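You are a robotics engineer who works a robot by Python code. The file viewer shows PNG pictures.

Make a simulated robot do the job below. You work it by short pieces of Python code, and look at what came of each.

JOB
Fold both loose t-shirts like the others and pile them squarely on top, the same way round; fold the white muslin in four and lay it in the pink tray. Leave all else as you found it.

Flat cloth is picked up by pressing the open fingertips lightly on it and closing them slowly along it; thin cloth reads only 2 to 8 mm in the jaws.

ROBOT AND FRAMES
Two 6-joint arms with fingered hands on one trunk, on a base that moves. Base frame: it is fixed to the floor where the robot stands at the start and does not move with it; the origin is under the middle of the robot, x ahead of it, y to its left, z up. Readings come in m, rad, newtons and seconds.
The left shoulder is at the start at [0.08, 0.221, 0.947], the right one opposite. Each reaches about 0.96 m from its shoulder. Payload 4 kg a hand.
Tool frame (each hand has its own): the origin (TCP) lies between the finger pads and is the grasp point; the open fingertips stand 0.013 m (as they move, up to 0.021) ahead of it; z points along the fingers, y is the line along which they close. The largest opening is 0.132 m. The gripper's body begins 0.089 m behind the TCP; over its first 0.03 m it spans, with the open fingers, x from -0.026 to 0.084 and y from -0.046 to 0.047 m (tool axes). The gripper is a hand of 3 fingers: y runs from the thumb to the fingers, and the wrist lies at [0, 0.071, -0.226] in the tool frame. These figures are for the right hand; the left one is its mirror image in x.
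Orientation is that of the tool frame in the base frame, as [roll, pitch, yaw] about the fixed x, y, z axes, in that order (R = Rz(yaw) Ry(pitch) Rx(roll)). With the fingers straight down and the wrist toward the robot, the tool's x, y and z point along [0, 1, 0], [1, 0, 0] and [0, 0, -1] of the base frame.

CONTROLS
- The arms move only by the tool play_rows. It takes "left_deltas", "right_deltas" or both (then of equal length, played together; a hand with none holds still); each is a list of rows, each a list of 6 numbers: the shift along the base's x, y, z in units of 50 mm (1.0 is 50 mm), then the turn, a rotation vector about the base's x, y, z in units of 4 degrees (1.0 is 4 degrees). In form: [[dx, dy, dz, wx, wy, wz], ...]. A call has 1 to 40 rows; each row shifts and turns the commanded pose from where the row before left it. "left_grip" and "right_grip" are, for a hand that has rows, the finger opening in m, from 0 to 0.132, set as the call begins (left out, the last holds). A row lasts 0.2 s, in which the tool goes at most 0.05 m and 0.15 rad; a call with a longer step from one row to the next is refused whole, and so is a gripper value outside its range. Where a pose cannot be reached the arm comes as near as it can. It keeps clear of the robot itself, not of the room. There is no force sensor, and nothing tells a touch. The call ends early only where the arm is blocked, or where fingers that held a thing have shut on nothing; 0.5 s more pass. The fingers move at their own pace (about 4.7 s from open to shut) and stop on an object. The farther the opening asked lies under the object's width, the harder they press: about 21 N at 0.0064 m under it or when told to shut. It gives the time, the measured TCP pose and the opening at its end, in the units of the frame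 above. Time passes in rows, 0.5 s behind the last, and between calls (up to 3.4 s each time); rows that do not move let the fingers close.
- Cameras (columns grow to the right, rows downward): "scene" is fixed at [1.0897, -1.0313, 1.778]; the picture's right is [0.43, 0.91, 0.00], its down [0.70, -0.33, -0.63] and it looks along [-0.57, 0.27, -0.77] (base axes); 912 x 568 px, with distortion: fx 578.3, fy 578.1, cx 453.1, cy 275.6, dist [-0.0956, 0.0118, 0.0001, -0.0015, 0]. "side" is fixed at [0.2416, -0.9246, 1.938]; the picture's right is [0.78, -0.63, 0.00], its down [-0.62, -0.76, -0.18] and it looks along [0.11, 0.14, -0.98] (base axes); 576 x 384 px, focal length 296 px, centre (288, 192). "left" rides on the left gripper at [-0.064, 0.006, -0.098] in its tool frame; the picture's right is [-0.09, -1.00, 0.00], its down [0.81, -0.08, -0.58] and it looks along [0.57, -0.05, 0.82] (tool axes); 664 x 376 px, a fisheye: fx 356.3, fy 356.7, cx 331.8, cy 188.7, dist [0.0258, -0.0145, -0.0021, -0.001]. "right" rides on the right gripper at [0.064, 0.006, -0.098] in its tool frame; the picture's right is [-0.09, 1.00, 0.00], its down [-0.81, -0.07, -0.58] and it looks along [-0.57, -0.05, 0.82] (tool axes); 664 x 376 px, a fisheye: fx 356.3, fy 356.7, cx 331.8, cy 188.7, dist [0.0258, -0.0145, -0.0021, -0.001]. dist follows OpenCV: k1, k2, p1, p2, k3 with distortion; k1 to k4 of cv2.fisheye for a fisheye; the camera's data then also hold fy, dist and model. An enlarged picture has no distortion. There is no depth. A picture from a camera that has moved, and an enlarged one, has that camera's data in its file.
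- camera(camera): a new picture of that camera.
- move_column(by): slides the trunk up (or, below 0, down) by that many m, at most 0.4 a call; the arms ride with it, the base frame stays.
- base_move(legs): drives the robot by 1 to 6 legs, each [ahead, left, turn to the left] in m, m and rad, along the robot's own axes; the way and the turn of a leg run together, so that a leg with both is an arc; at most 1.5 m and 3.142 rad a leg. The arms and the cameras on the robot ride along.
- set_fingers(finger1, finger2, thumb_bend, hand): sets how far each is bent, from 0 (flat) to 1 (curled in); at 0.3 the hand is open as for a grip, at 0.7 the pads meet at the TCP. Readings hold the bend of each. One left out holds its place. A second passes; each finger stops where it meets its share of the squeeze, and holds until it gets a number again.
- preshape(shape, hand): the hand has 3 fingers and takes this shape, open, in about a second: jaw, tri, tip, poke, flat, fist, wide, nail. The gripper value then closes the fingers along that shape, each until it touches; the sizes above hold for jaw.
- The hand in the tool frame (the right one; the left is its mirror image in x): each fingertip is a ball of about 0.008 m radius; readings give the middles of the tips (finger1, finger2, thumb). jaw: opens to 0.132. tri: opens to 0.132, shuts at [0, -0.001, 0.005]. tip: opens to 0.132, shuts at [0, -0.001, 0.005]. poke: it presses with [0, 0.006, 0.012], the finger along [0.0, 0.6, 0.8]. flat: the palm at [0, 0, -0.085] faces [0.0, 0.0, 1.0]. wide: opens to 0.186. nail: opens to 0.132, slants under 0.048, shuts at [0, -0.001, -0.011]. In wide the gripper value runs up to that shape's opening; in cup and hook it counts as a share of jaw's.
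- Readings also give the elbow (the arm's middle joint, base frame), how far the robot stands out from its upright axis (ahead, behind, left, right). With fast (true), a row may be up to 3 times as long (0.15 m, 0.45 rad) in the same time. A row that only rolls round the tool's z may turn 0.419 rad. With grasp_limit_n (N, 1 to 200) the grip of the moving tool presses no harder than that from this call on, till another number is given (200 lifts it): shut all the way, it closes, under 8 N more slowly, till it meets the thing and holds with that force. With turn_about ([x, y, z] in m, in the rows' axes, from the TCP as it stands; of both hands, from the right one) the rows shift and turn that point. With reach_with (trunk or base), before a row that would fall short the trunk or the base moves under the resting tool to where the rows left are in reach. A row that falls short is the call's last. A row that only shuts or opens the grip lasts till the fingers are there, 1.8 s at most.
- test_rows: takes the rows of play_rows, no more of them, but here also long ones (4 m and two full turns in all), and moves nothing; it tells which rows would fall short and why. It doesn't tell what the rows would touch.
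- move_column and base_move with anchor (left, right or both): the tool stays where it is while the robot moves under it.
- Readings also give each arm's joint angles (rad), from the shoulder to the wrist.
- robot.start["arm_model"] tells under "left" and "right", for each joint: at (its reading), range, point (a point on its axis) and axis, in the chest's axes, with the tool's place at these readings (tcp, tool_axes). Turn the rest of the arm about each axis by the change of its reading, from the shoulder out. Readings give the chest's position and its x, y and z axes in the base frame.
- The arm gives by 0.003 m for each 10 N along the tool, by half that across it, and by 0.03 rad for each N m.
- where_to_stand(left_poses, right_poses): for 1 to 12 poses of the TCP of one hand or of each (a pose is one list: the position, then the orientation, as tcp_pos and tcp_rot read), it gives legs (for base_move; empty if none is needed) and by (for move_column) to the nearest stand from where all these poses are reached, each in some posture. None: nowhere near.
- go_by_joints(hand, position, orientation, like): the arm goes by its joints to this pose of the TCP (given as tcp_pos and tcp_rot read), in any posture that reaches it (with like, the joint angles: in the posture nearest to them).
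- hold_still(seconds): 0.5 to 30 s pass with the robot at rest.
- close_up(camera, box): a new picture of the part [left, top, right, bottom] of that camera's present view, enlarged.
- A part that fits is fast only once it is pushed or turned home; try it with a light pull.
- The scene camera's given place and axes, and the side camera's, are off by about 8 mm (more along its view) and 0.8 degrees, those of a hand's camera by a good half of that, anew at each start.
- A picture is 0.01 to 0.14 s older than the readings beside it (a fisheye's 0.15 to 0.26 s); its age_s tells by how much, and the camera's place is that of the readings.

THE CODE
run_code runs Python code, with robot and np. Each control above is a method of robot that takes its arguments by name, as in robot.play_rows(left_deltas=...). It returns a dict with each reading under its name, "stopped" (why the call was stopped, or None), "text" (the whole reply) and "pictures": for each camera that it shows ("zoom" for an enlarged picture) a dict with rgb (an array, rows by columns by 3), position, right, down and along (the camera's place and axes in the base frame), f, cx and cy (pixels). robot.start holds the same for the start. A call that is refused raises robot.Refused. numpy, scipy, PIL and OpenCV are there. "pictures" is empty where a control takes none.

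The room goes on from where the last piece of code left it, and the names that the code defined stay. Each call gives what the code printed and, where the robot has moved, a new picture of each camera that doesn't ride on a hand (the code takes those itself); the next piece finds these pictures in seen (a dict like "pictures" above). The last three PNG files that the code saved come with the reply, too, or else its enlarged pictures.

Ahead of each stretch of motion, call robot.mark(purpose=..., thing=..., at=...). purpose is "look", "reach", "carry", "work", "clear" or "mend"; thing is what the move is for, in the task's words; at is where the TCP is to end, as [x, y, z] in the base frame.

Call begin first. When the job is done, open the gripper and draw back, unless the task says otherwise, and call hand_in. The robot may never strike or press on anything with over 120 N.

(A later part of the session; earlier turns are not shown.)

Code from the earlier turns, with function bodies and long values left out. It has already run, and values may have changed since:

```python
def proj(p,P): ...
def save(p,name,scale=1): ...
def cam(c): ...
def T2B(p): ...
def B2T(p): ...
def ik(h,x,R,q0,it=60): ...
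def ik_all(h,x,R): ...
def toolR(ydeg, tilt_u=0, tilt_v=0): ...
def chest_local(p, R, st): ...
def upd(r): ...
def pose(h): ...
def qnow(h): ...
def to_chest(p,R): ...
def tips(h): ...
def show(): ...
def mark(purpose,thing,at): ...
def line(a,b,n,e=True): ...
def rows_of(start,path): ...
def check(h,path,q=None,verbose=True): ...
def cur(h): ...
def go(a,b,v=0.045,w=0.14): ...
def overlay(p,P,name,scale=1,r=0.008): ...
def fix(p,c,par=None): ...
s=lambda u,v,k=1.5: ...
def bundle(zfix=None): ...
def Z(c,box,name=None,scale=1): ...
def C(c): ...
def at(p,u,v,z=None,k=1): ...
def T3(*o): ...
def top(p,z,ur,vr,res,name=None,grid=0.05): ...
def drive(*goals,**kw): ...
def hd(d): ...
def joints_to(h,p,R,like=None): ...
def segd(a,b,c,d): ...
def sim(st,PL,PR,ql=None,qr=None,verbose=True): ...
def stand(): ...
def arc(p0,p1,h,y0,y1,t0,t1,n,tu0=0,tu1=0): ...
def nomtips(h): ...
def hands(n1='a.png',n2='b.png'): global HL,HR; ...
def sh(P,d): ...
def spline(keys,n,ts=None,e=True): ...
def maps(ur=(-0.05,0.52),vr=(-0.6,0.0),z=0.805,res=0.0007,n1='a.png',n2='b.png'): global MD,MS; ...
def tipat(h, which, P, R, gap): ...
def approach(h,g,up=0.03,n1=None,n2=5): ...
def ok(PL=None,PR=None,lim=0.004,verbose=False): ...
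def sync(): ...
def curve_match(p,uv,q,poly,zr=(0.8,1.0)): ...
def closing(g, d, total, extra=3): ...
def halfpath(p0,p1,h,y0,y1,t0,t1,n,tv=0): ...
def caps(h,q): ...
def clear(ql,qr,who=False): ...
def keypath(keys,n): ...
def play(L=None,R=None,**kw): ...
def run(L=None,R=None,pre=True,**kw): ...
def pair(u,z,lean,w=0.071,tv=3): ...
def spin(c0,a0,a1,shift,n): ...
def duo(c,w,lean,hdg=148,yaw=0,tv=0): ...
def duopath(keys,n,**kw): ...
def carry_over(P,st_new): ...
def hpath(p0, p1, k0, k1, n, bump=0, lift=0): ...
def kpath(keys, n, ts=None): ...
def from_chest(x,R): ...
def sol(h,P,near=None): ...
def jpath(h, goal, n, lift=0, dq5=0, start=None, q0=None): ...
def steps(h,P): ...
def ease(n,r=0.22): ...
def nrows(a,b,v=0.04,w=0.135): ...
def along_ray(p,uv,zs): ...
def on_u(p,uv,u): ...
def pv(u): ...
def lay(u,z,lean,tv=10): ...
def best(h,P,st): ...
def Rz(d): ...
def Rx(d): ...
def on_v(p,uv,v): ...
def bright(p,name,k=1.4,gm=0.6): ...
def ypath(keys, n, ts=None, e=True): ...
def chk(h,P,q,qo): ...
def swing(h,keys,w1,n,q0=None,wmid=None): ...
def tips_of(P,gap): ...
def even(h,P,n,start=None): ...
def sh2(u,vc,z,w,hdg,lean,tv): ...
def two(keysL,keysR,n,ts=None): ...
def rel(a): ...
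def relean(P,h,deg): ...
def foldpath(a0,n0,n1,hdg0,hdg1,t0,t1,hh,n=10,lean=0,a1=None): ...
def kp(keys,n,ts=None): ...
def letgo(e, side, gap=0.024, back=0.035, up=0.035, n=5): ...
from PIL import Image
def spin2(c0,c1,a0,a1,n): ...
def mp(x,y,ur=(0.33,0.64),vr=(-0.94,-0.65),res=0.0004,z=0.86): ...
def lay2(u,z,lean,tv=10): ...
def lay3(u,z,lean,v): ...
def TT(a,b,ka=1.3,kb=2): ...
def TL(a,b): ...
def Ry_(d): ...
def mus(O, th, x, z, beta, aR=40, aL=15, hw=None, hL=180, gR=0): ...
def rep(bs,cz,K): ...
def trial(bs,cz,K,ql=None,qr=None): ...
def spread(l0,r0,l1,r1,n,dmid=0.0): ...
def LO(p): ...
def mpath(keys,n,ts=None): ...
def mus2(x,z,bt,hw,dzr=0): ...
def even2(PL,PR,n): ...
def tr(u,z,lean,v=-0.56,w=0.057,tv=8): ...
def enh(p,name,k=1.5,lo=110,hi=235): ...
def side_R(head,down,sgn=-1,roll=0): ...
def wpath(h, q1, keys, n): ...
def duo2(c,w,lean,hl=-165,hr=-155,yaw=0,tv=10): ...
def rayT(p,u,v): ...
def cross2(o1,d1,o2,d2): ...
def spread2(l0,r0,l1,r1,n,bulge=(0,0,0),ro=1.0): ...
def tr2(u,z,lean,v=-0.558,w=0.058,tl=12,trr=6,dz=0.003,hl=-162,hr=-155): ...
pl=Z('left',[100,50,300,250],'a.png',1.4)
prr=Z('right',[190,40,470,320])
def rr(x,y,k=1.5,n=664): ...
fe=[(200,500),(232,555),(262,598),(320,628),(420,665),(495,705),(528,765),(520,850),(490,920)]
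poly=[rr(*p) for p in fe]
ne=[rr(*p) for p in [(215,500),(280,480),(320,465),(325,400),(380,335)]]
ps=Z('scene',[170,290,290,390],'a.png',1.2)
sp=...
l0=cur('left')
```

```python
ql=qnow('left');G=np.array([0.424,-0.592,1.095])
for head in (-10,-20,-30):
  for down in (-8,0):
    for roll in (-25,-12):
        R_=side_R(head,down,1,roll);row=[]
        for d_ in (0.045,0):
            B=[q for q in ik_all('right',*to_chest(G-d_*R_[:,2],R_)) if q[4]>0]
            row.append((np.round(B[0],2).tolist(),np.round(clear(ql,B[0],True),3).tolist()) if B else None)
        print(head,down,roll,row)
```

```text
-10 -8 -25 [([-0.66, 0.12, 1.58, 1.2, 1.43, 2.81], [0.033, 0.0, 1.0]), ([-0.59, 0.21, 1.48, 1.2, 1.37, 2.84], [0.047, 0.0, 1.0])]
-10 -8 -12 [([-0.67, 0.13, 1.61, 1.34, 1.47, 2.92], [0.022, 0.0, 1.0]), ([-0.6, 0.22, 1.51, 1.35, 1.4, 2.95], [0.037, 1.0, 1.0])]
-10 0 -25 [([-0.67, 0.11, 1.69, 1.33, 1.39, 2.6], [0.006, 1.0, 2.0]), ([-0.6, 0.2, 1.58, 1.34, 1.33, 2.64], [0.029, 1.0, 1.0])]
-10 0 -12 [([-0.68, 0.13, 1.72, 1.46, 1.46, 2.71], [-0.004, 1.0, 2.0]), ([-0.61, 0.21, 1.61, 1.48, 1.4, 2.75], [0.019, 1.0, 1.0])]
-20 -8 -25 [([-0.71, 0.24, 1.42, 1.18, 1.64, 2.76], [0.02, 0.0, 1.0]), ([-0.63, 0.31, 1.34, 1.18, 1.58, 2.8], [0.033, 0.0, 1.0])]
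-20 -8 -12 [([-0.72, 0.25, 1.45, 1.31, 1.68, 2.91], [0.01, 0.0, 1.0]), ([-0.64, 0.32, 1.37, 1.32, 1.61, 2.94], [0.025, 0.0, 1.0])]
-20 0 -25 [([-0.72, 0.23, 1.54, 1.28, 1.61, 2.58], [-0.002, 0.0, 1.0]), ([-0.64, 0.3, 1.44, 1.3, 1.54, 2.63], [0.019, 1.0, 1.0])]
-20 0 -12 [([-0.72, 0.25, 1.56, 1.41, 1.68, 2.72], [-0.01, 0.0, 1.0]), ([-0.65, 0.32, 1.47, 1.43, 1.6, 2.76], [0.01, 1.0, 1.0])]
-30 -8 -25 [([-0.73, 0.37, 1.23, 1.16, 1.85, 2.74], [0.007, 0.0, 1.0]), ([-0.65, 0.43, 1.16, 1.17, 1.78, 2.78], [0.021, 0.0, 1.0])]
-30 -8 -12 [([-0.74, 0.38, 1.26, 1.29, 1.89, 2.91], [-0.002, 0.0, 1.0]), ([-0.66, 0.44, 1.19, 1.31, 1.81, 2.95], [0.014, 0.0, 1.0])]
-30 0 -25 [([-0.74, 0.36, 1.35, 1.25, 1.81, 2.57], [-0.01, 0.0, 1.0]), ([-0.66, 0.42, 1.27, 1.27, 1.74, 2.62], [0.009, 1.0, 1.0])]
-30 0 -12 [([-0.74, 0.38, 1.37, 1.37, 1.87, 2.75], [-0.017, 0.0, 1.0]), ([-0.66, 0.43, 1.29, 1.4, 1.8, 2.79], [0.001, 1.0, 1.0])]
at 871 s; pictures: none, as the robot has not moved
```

```python
RG=side_R(-8,-7,1,-27)
PRE=(np.array([0.381,-0.574,1.086]),RG)
q1=[q for q in ik_all('right',*to_chest(*PRE)) if q[4]>0][0];print(np.round(q1,2))
PR,Q=wpath('right',q1,[cur('right')[0],(0.374,-0.605,1.082),PRE[0]],9);PR[-1]=PRE
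cl=[round(clear(ql,b),3) for b in Q];print(cl,steps('right',PR))
t=robot.test_rows(right_deltas=rows_of(cur('right'),PR))['text'];print(t[:100])
if t.startswith('every row') and min(cl)>0.02:
    mark('mend','white muslin',G)
    r=play(R=PR,rg=0.05)
    prr=Z('right',[190,40,470,320]);Image.fromarray(prr['rgb']).rotate(180).resize((996,996),Image.LANCZOS).save('b.png')
    pl=Z('left',[100,50,300,250],'a.png',1.4)
```

```text
[-0.67  0.12  1.58  1.19  1.39  2.79]
[np.float64(0.087), np.float64(0.077), np.float64(0.053), np.float64(0.034), np.float64(0.016), np.float64(0.009), np.float64(0.013), np.float64(0.027), np.float64(0.032)] (np.float64(0.009), np.float64(0.129))
every row is in reach
right fingertips at the last pose, as now bent (base frame): [[0.531, -1.112,
at 871 s; pictures: scene, side
```

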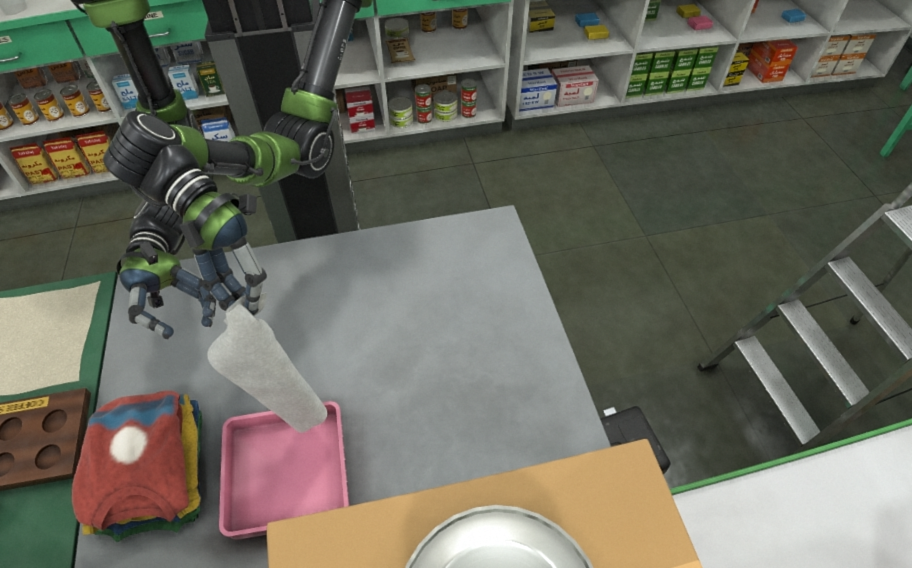

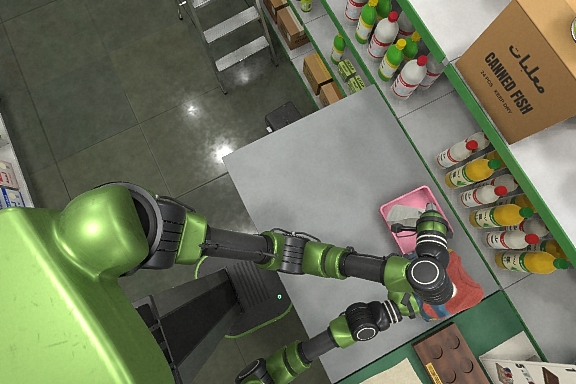

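```python
PR=spline([cur('right'),(np.array([0.375,-0.607,1.08]),side_R(11,-4,1,-25)),PRE],10)
q=qnow('right');Q=[]
for p in PR: q=ik('right',*to_chest(*p),q)[0];Q.append(q)
cl=[round(clear(ql,b),3) for b in Q];print(cl,steps('right',PR));print(np.round(Q,2))
if min(cl)>0.02:
    mark('mend','white muslin',G)
    r=run(R=PR,rg=0.05)
    prr=Z('right',[190,40,470,320]);Image.fromarray(prr['rgb']).rotate(180).resize((996,996),Image.LANCZOS).save('b.png')
    pl=Z('left',[100,50,300,250],'a.png',1.4)
```

```text
[np.float64(0.087), np.float64(0.085), np.float64(0.081), np.float64(0.07), np.float64(0.062), np.float64(0.05), np.float64(0.04), np.float64(0.034), np.float64(0.033), np.float64(0.031)] (np.float64(0.009), np.float64(0.096))
[[-0.18 -0.13  2.01  2.06  0.33  2.24]
 [-0.24 -0.14  1.99  1.76  0.42  2.52]
 [-0.32 -0.14  1.95  1.52  0.56  2.72]
 [-0.4  -0.12  1.9   1.38  0.72  2.83]
 [-0.47 -0.09  1.83  1.28  0.88  2.89]
 [-0.53 -0.05  1.79  1.26  1.02  2.86]
 [-0.59 -0.    1.73  1.24  1.15  2.83]
 [-0.63  0.05  1.66  1.22  1.27  2.81]
 [-0.66  0.1   1.6   1.2   1.36  2.79]
 [-0.67  0.12  1.58  1.19  1.39  2.79]]
t 872.9 stopped None base [-0.241 -0.508] -2.8 chest z 1.3899
  left [ 0.4286 -0.524   1.155 ] y [-0.45 -0.81 -0.38] z [ 0.48  0.14 -0.86] gap 0.0 q [-0.59  0.68  1.63  2.    1.74  1.2 ] tipz [1.1452 1.1507 1.1527]
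  right [ 0.3822 -0.5742  1.0853] y [ 0.18  0.88 -0.45] z [ 0.98 -0.13  0.12] gap 0.05 q [-0.67  0.11  1.59  1.19  1.39  2.79] tipz [1.061  1.0819 1.1019]
at 874 s; pictures: scene, side, b.png, a.png
```

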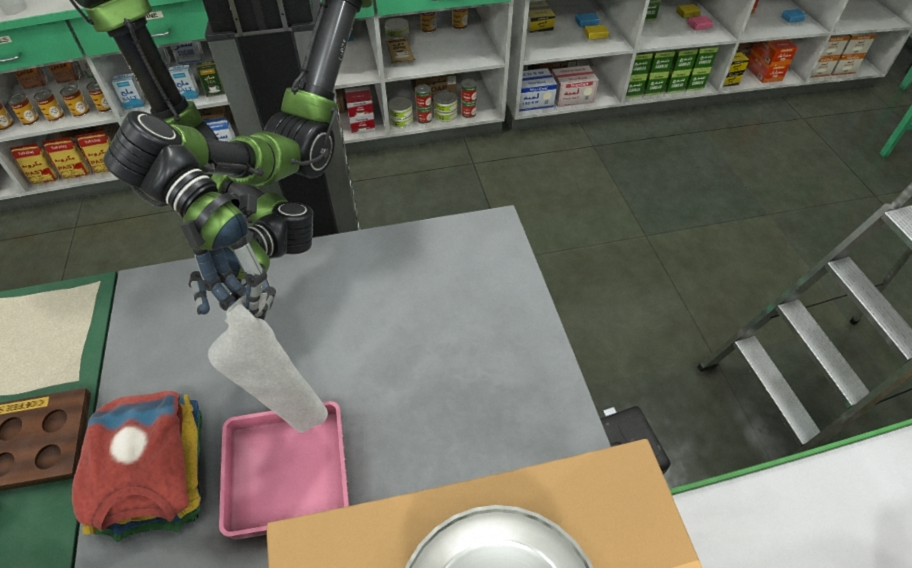

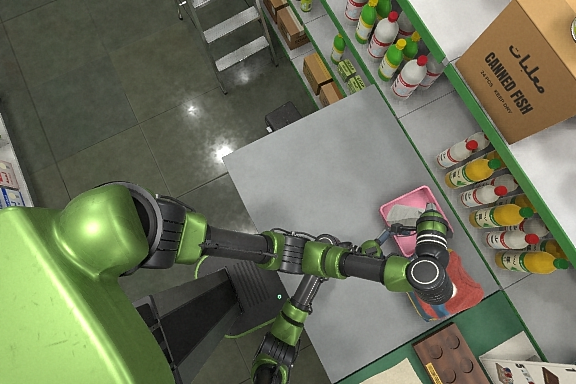

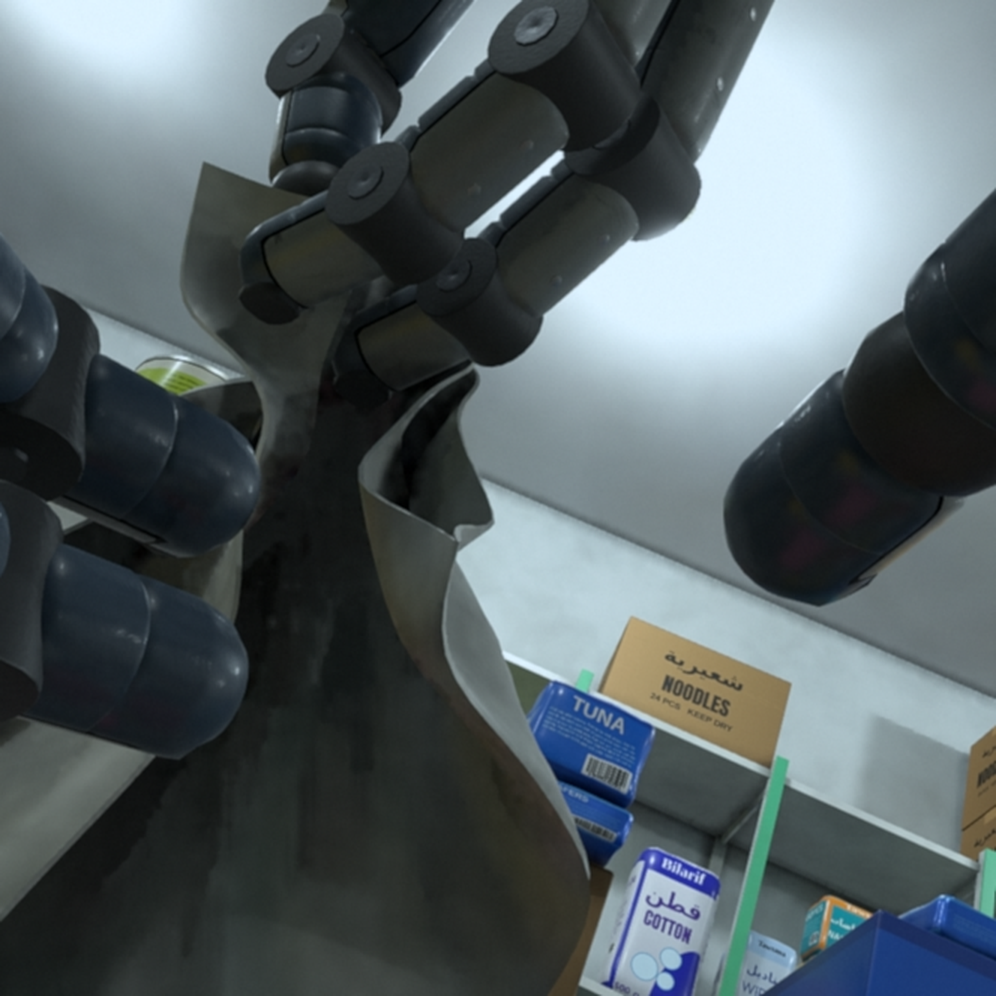

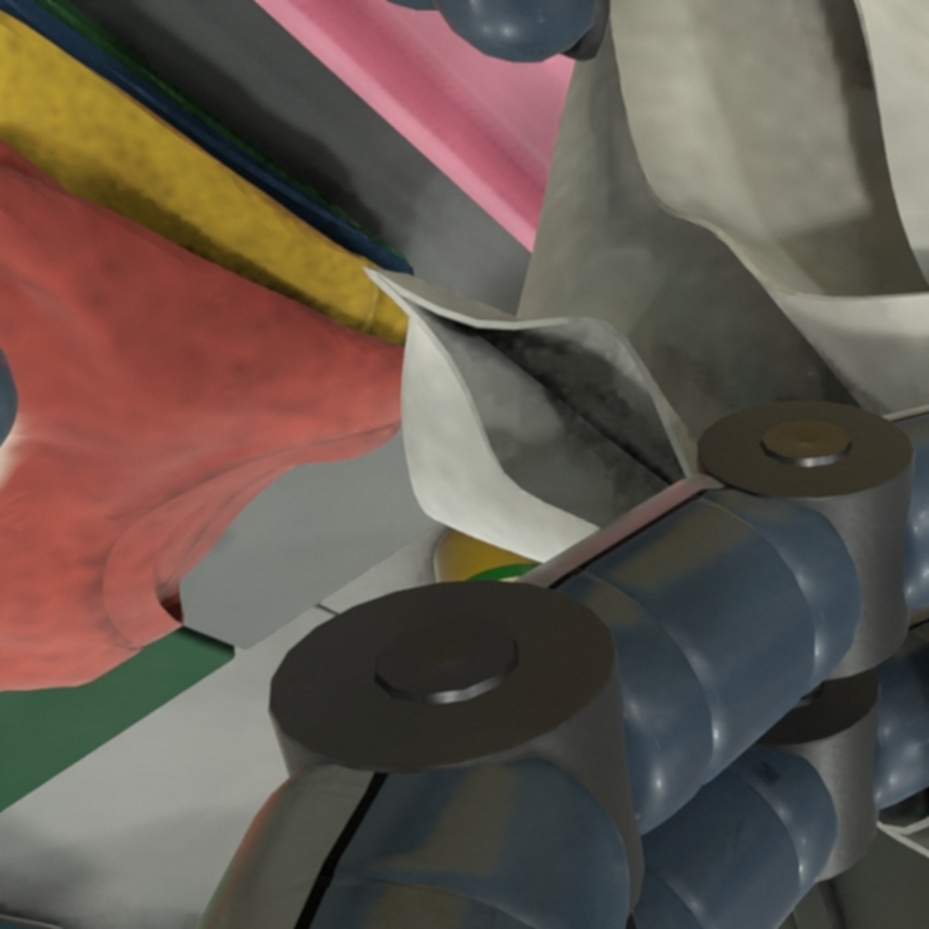

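```python
print('tip',T3((pl,*s(365,268,1.4)),(prr,*rr(457,543))))
print('inner',T3((pl,*s(615,328,1.4)),(prr,*rr(360,470))))
print('outer',T3((pl,*s(425,512,1.4)),(prr,*rr(492,525))))
# fold edge: against the earlier right-camera rays
o1=np.array([0.3008693,-0.70254071,1.032309])
poly=[rr(*p) for p in [(457,543),(443,620),(450,665),(480,715),(540,780),(580,850),(590,900),(580,950)]]
for X in [(0.4078,-0.5803,1.0823),(0.4137,-0.5877,1.0804),(0.4247,-0.5985,1.0797),(0.4344,-0.6064,1.0778)]:
    d=np.array(X)-o1;ts=np.linspace(0.85,1.25,200);Xs=o1+ts[:,None]*d;w=proj(prr,np.array([T2B(x) for x in Xs]))
    P_=np.array(poly);D=np.full(len(Xs),1e9)
    for a_,b_ in zip(P_[:-1],P_[1:]):
        k=np.clip((w-a_)@(b_-a_)/((b_-a_)@(b_-a_)),0,1)[:,None];D=np.minimum(D,np.linalg.norm(w-a_-k*(b_-a_),axis=1))
    print(np.round(Xs[D.argmin()],4),round(D.min(),1))
```

```text
tip (array([ 0.4006, -0.5704,  1.0944]), 0.0001)
inner (array([ 0.4131, -0.552 ,  1.1077]), 0.0002)
outer (array([ 0.4151, -0.5752,  1.1121]), 0.0043)
[ 0.4111 -0.5765  1.0838] 0.0
[ 0.417  -0.5844  1.0818] 0.2
[ 0.4288 -0.5951  1.0813] 0.0
[ 0.4407 -0.6019  1.0799] 0.3
at 874 s; pictures: none, as the robot has not moved
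```

```python
G2=(np.array([0.418,-0.578,1.0935]),RG)
mark('mend','white muslin',G2[0])
r=run(R=spline([cur('right'),sh(G2,[-0.018,0.003,-0.005]),G2],6),quiet=True)
prr=Z('right',[190,40,470,320]);Image.fromarray(prr['rgb']).rotate(180).resize((830,830),Image.LANCZOS).save('a.png')
r=run(R=[G2]*10,rg=0.0)
prr=Z('right',[190,40,470,320]);Image.fromarray(prr['rgb']).rotate(180).resize((830,830),Image.LANCZOS).save('b.png')
pl=Z('left',[100,50,300,250],'c.png',1.3)
```

```text
t 881.9 stopped None base [-0.241 -0.508] -2.8 chest z 1.3899
  left [ 0.4283 -0.5244  1.1548] y [-0.45 -0.81 -0.38] z [ 0.48  0.14 -0.86] gap 0.0 q [-0.59  0.68  1.63  2.    1.74  1.2 ] tipz [1.145  1.1505 1.1525]
  right [ 0.419  -0.5781  1.0928] y [ 0.17  0.88 -0.45] z [ 0.98 -0.13  0.12] gap 0.0 q [-0.62  0.19  1.51  1.2   1.34  2.81] tipz [1.0803 1.1018 1.0959]
at 883 s; pictures: scene, side, a.png, b.png, c.png
```

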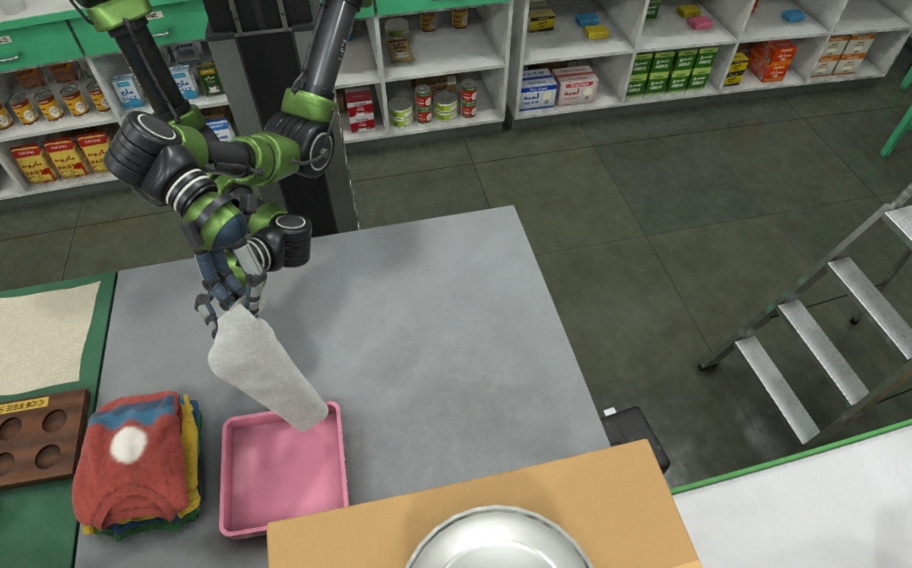

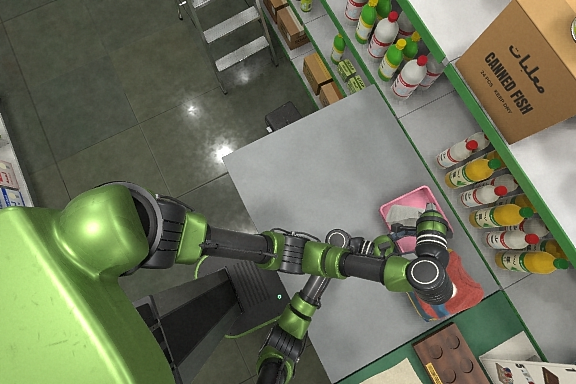

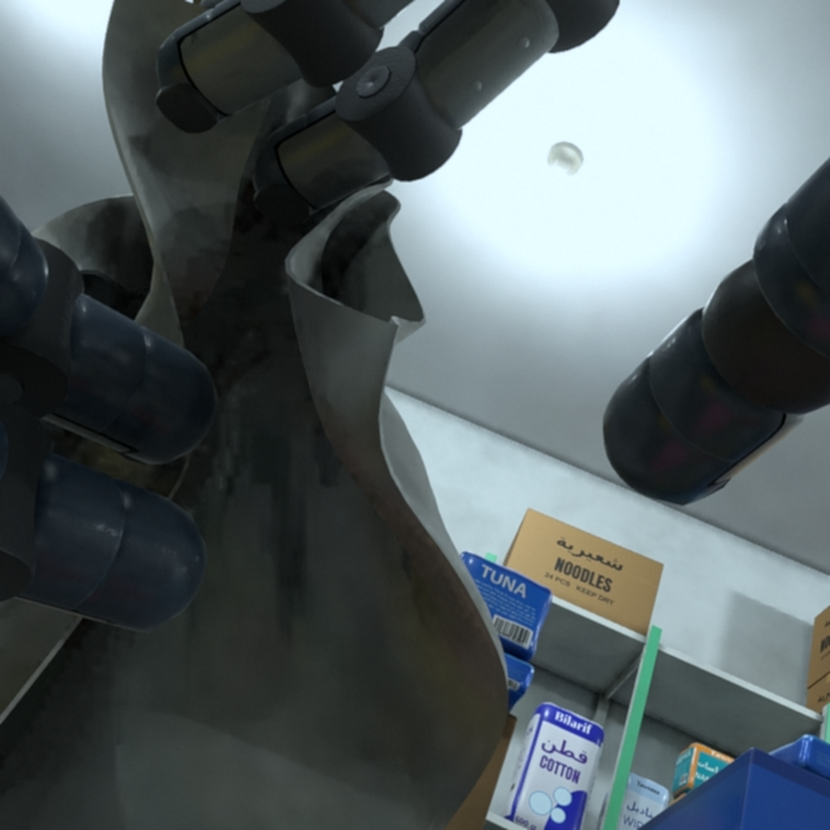

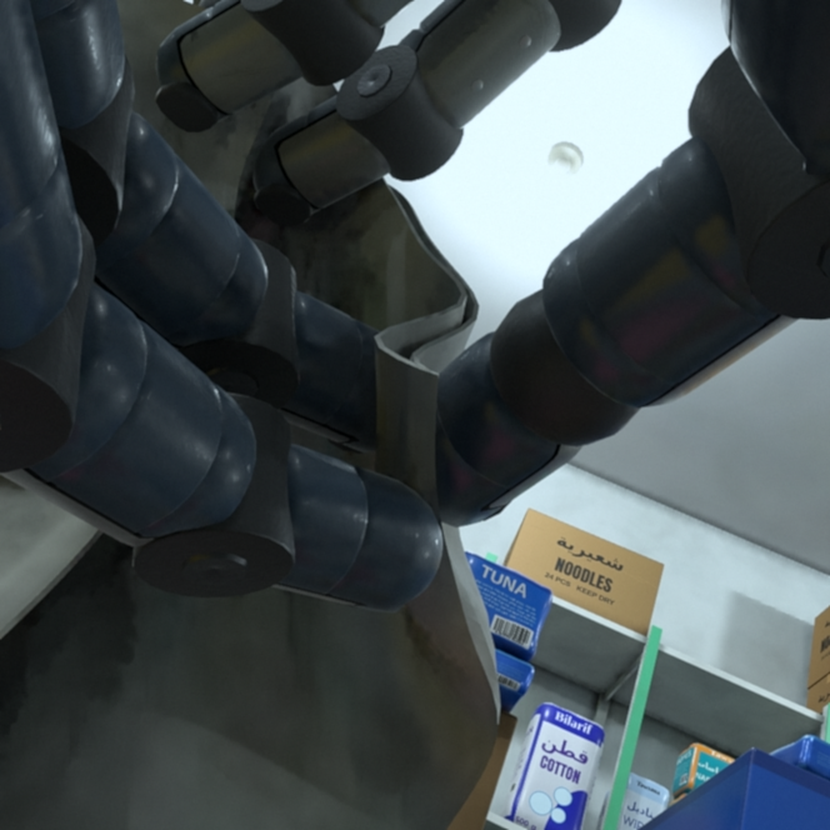

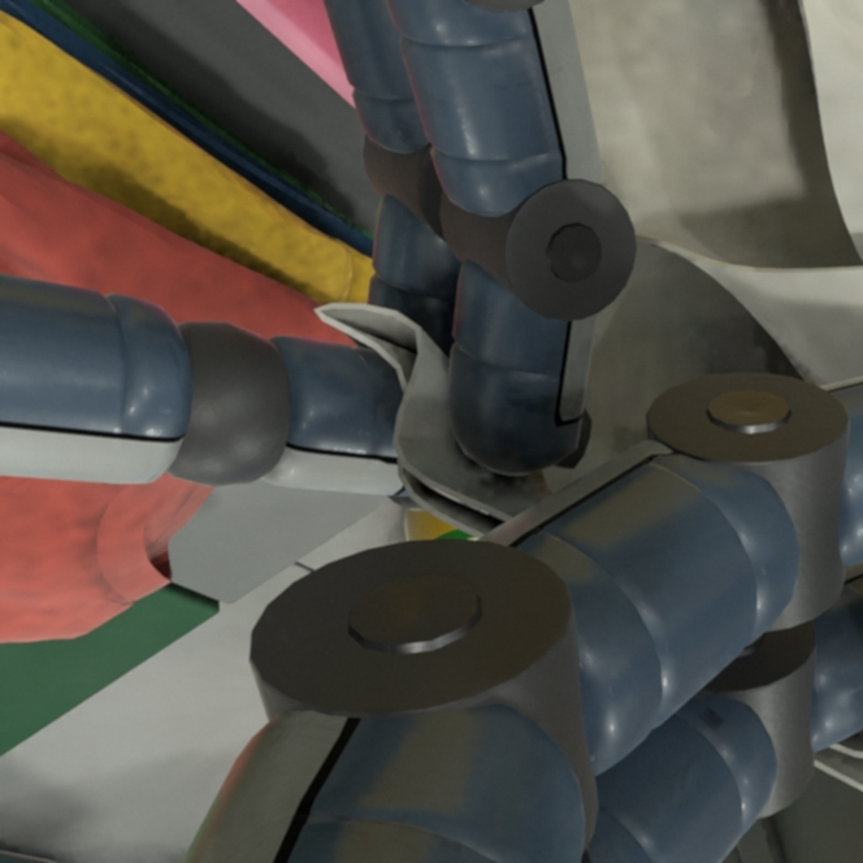

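```python
a1=(np.array([0.432,-0.520,1.152]),Rz(-1.6)@toolR(-162,28,-12));b1=(np.array([0.430,-0.618,1.152]),Rz(-1.6)@toolR(-153,28,6))
q1=sol('right',b1);print(np.round(q1,2))
n=22
PR,Q=wpath('right',q1,[cur('right')[0],(0.42,-0.602,1.112),b1[0]],n);PR[-1]=b1
PL=spline([cur('left'),a1],14);PL+=[a1]*(n-14)
q=qnow('left');QL=[]
for p in PL: q=ik('left',*to_chest(*p),q)[0];QL.append(q)
cl=[round(float(clear(a,b)),3) for a,b in zip(QL,Q)];print(cl,steps('right',PR),steps('left',PL))
print([round(float(np.linalg.norm(x[0]-y[0])),3) for x,y in zip(PL,PR)])
for p in PR[::3]: print(np.round(p[0],3),np.round(p[1][:,1],2),np.round(p[1][:,2],2))
```

```text
[-0.19  0.47  2.    0.22 -1.3   2.87]
[0.044, 0.045, 0.046, 0.047, 0.049, 0.05, 0.051, 0.053, 0.054, 0.055, 0.056, 0.056, 0.056, 0.056, 0.056, 0.056, 0.056, 0.054, 0.048, 0.044, 0.042, 0.041] (np.float64(0.005), np.float64(0.114)) (np.float64(0.001), np.float64(0.062))
[0.082, 0.082, 0.083, 0.084, 0.085, 0.086, 0.087, 0.088, 0.09, 0.091, 0.091, 0.092, 0.093, 0.093, 0.093, 0.094, 0.095, 0.096, 0.096, 0.097, 0.098, 0.098]
[ 0.418 -0.579  1.094] [ 0.16  0.87 -0.46] [ 0.99 -0.12  0.12]
[ 0.418 -0.584  1.096] [ 0.03  0.8  -0.6 ] [0.99 0.04 0.11]
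[ 0.418 -0.592  1.102] [-0.16  0.61 -0.78] [0.97 0.25 0.  ]
[ 0.419 -0.6    1.109] [-0.31  0.35 -0.88] [ 0.91  0.37 -0.18]
[ 0.422 -0.606  1.119] [-0.46  0.06 -0.89] [ 0.83  0.38 -0.4 ]
[ 0.425 -0.612  1.132] [-0.59 -0.2  -0.78] [ 0.72  0.3  -0.62]
[ 0.428 -0.616  1.146] [-0.73 -0.37 -0.58] [ 0.56  0.16 -0.81]
[ 0.43  -0.618  1.152] [-0.79 -0.41 -0.46] [ 0.47  0.09 -0.88]
at 883 s; pictures: none, as the robot has not moved
```

```python
t=robot.test_rows(left_deltas=rows_of(cur('left'),PL),right_deltas=rows_of(cur('right'),PR))['text'];assert t.startswith('every row'),t
mark('carry','white muslin',b1[0])
r=play(L=PL,R=PR)
```

```text
t 891.7 stopped None base [-0.241 -0.508] -2.8 chest z 1.3899
  left [ 0.433  -0.5188  1.1523] y [-0.86 -0.33 -0.38] z [ 0.46 -0.21 -0.86] gap 0.0 q [-0.41  0.52  1.94  2.67  1.38  0.7 ] tipz [1.1425 1.148  1.1497]
  right [ 0.431  -0.6183  1.1517] y [-0.79 -0.41 -0.47] z [ 0.47  0.09 -0.88] gap 0.0 q [-0.19  0.47  2.01  0.22 -1.3   2.87] tipz [1.1469 1.1439 1.15  ]
at 892 s; pictures: scene, side
```

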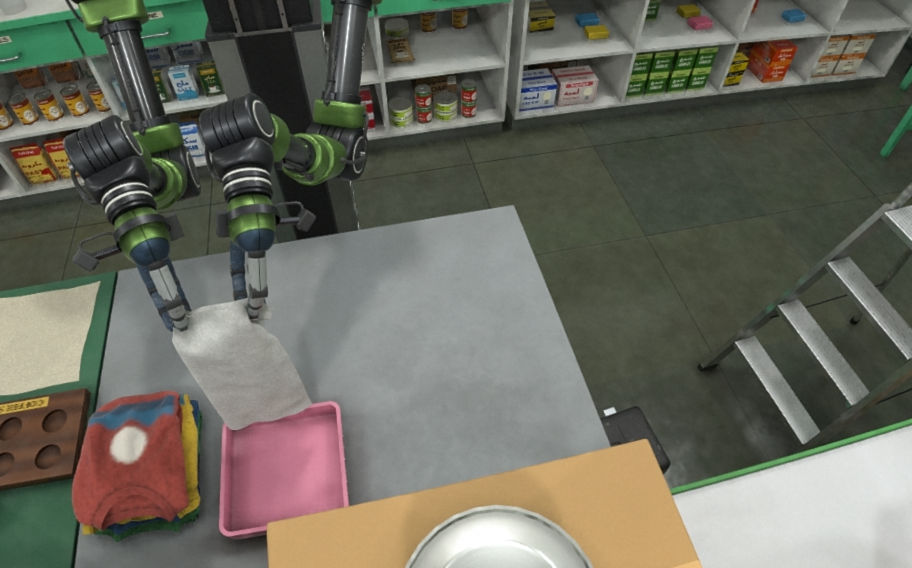

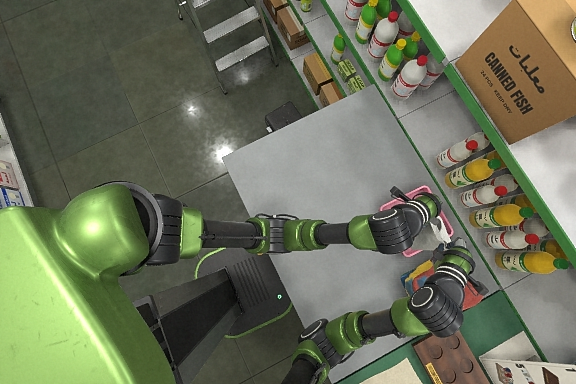

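```python
ps=Z('scene',[150,280,370,490],'a.png',1.4)
pl=C('left');save(pl,'b.png',1.5)
prr=C('right');save(prr,'c.png',1.5)
```

```text
at 895 s; pictures: a.png, b.png, c.png
```

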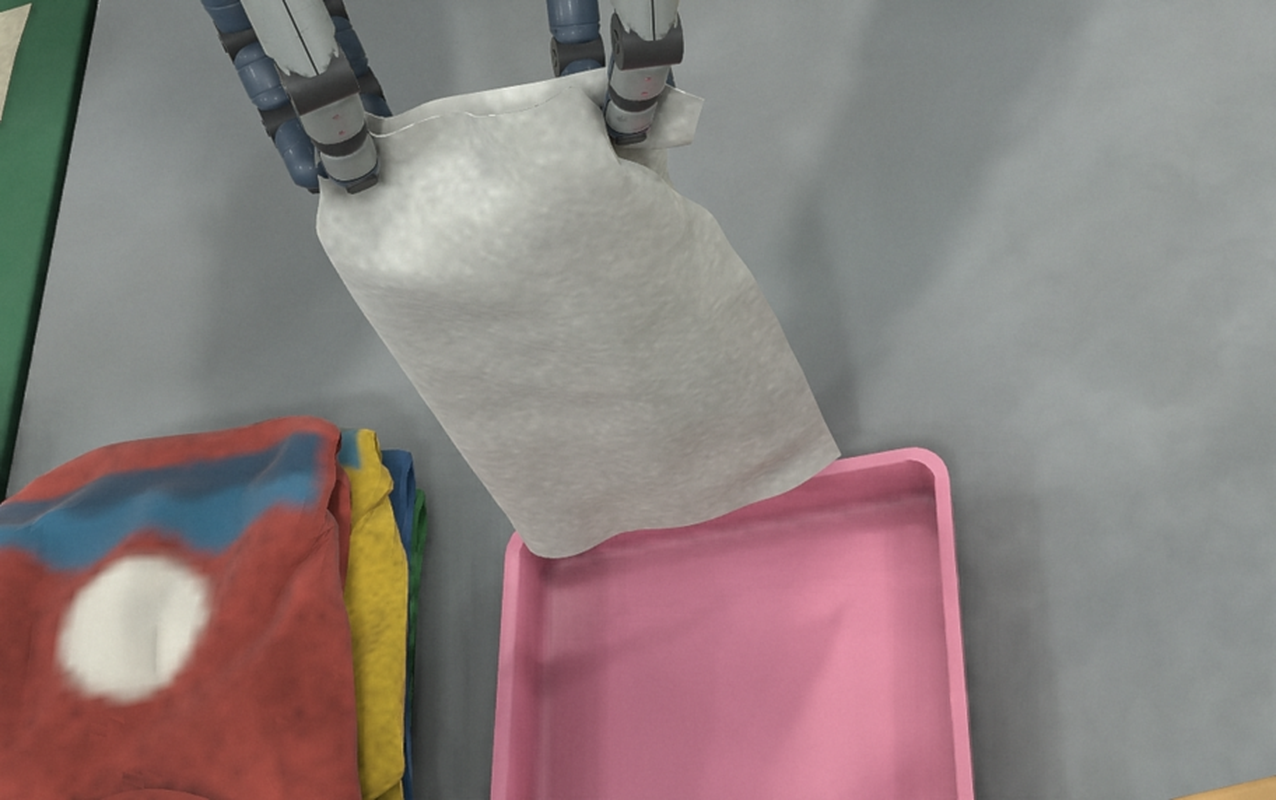

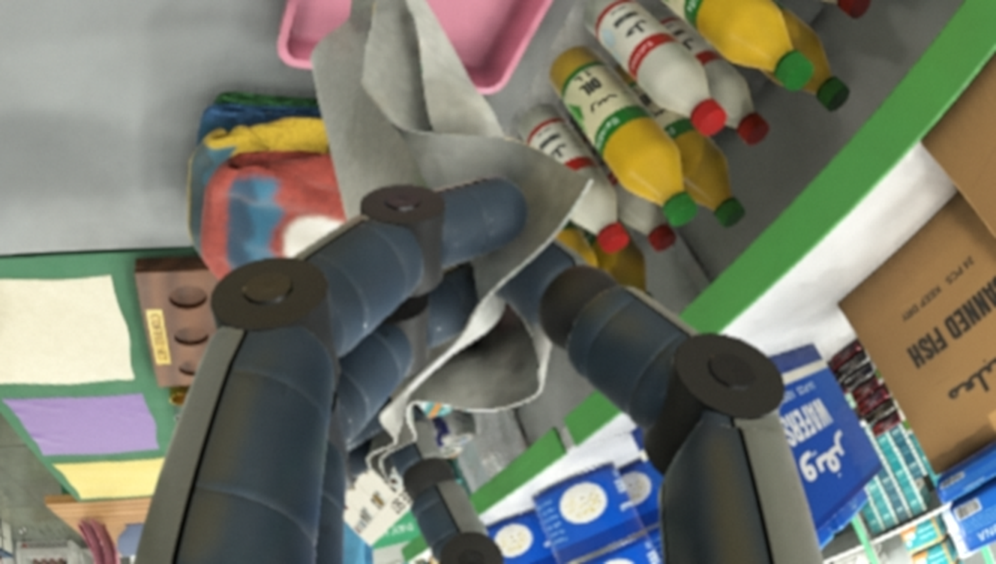

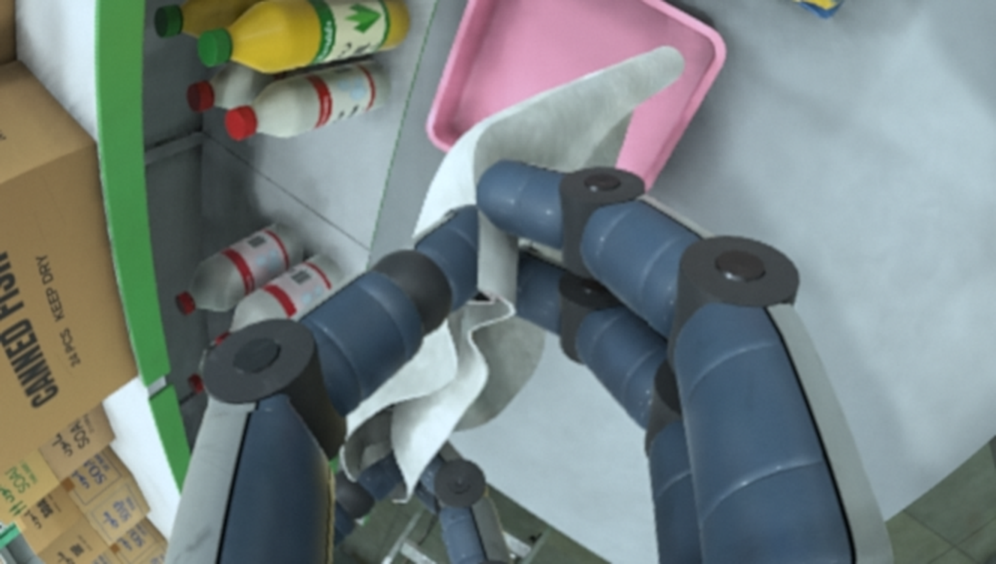

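```python
prr=Z('right',[300,0,500,140],'a.png',1.3)
print('bottom fold',T3((ps,*s(548,555,1.4)),(C('right'),670/1.5,57/1.5)))
for z in (0.865,0.875,0.885): print(z,'free',at(ps,840,457,z=z,k=1.4),'mid',at(ps,680,527,z=z,k=1.4),'fold',at(ps,535,553,z=z,k=1.4))
print('rim',at(ps,525,525,z=0.841,k=1.4),at(ps,935,455,z=0.841,k=1.4),at(ps,700,487,z=0.841,k=1.4))
print('floor corners',at(ps,548,585,z=0.804,k=1.4),at(ps,925,512,z=0.804,k=1.4))
print('fold edge',[on_u(ps,s(x,y,1.4),0.452) for x,y in [(320,230),(400,355),(470,465),(520,540)]])
print('free edge',[on_u(ps,s(x,y,1.4),0.445) for x,y in [(712,215),(770,310),(840,457)]])
```

```text
bottom fold (array([ 0.4583, -0.6326,  0.8677]), 0.0038)
0.865 free [ 0.4393 -0.5029  0.865 ] mid [ 0.4585 -0.5773  0.865 ] fold [ 0.4569 -0.6423  0.865 ]
0.875 free [ 0.4446 -0.5013  0.875 ] mid [ 0.4636 -0.5749  0.875 ] fold [ 0.462  -0.6392  0.875 ]
0.885 free [ 0.4499 -0.4997  0.885 ] mid [ 0.4688 -0.5725  0.885 ] fold [ 0.4672 -0.6361  0.885 ]
rim [ 0.4292 -0.6547  0.841 ] [ 0.4355 -0.4618  0.841 ] [ 0.4276 -0.5733  0.841 ]
floor corners [ 0.4437 -0.6548  0.804 ] [ 0.4458 -0.4737  0.804 ]
fold edge [array([ 0.452 , -0.6367,  1.1337]), array([ 0.452 , -0.6406,  1.0425]), array([ 0.452 , -0.6448,  0.9469]), array([ 0.452 , -0.6473,  0.8709])]
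free edge [array([ 0.445 , -0.5087,  1.0885]), array([ 0.445 , -0.5032,  1.0131]), array([ 0.445 , -0.5012,  0.8757])]
at 895 s; pictures: a.png
```

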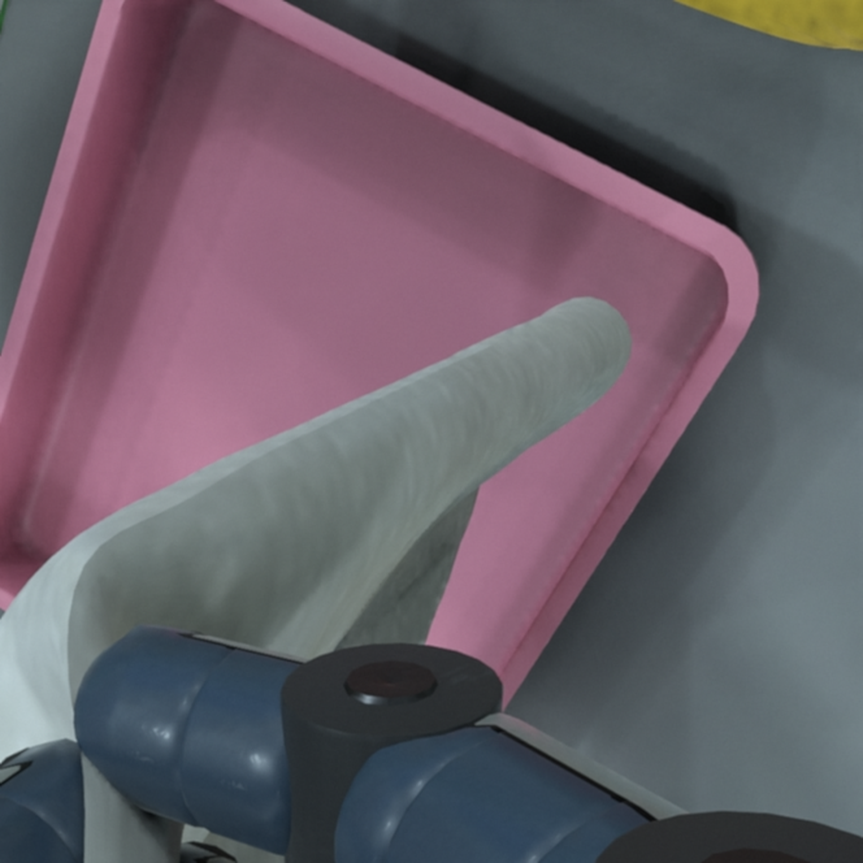

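```python
def tr3(u,z,lean,sk=0.0,v=-0.563,w=0.049,tl=12,trr=6):
    Q=Rz(-1.6);c=np.array([u,v-0.028*(u-0.53),z])
    return (c+Q@[sk/2,w,0],Q@toolR(-162,lean,-tl)),(c-Q@[sk/2,w,0],Q@toolR(-153,lean,trr))
keys=[(cur('left'),cur('right')),tr3(0.436,1.118,28,0.012),tr3(0.443,1.086,28,0.012),tr3(0.478,1.054,29,0.01),tr3(0.535,1.008,31,0.006),tr3(0.604,0.95,33,0.002)]
L_,R_=duopath(keys,28,ts=[0,0.17,0.34,0.53,0.75,1])
print(ok(L_,R_,verbose=True));print(np.round([(a[0]+b[0])/2 for a,b in zip(L_,R_)][::2],3))
mark('work','white muslin',keys[-1][1][0])
r=run(L=L_,R=R_)
ps=Z('scene',[190,360,380,560],'a.png',1.4)
pl=C('left');save(pl,'b.png',1.5)
prr=C('right');save(prr,'c.png',1.5)
```

```text
left [-0.41  0.43  0.91  2.36  0.54  0.7 ] [-0.29  0.7   1.92  2.68  1.37  1.23]
right [-0.21  0.37  0.98  0.2  -1.3   2.39] [-0.16  0.65  2.    0.56 -0.44  2.87]
clear 0.04
True
[[ 0.431 -0.569  1.151]
 [ 0.432 -0.566  1.143]
 [ 0.434 -0.563  1.131]
 [ 0.436 -0.56   1.113]
 [ 0.439 -0.56   1.097]
 [ 0.446 -0.561  1.081]
 [ 0.461 -0.561  1.067]
 [ 0.481 -0.562  1.051]
 [ 0.503 -0.562  1.034]
 [ 0.527 -0.563  1.015]
 [ 0.551 -0.564  0.995]
 [ 0.574 -0.564  0.975]
 [ 0.592 -0.565  0.96 ]
 [ 0.602 -0.565  0.952]]
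t 901.5 stopped None base [-0.241 -0.508] -2.8 chest z 1.3899
  left [ 0.6075 -0.5157  0.9497] y [-0.83 -0.33 -0.45] z [ 0.53 -0.21 -0.82] gap 0.0 q [-0.29  0.69  0.93  2.38  0.55  1.21] tipz [0.9396 0.9454 0.9476]
  right [ 0.6032 -0.6144  0.9488] y [-0.75 -0.41 -0.53] z [ 0.54  0.09 -0.83] gap 0.0 q [-0.16  0.65  1.    0.56 -0.44  2.39] tipz [0.9444 0.9406 0.9477]
at 902 s; pictures: scene, side, a.png, b.png, c.png
```

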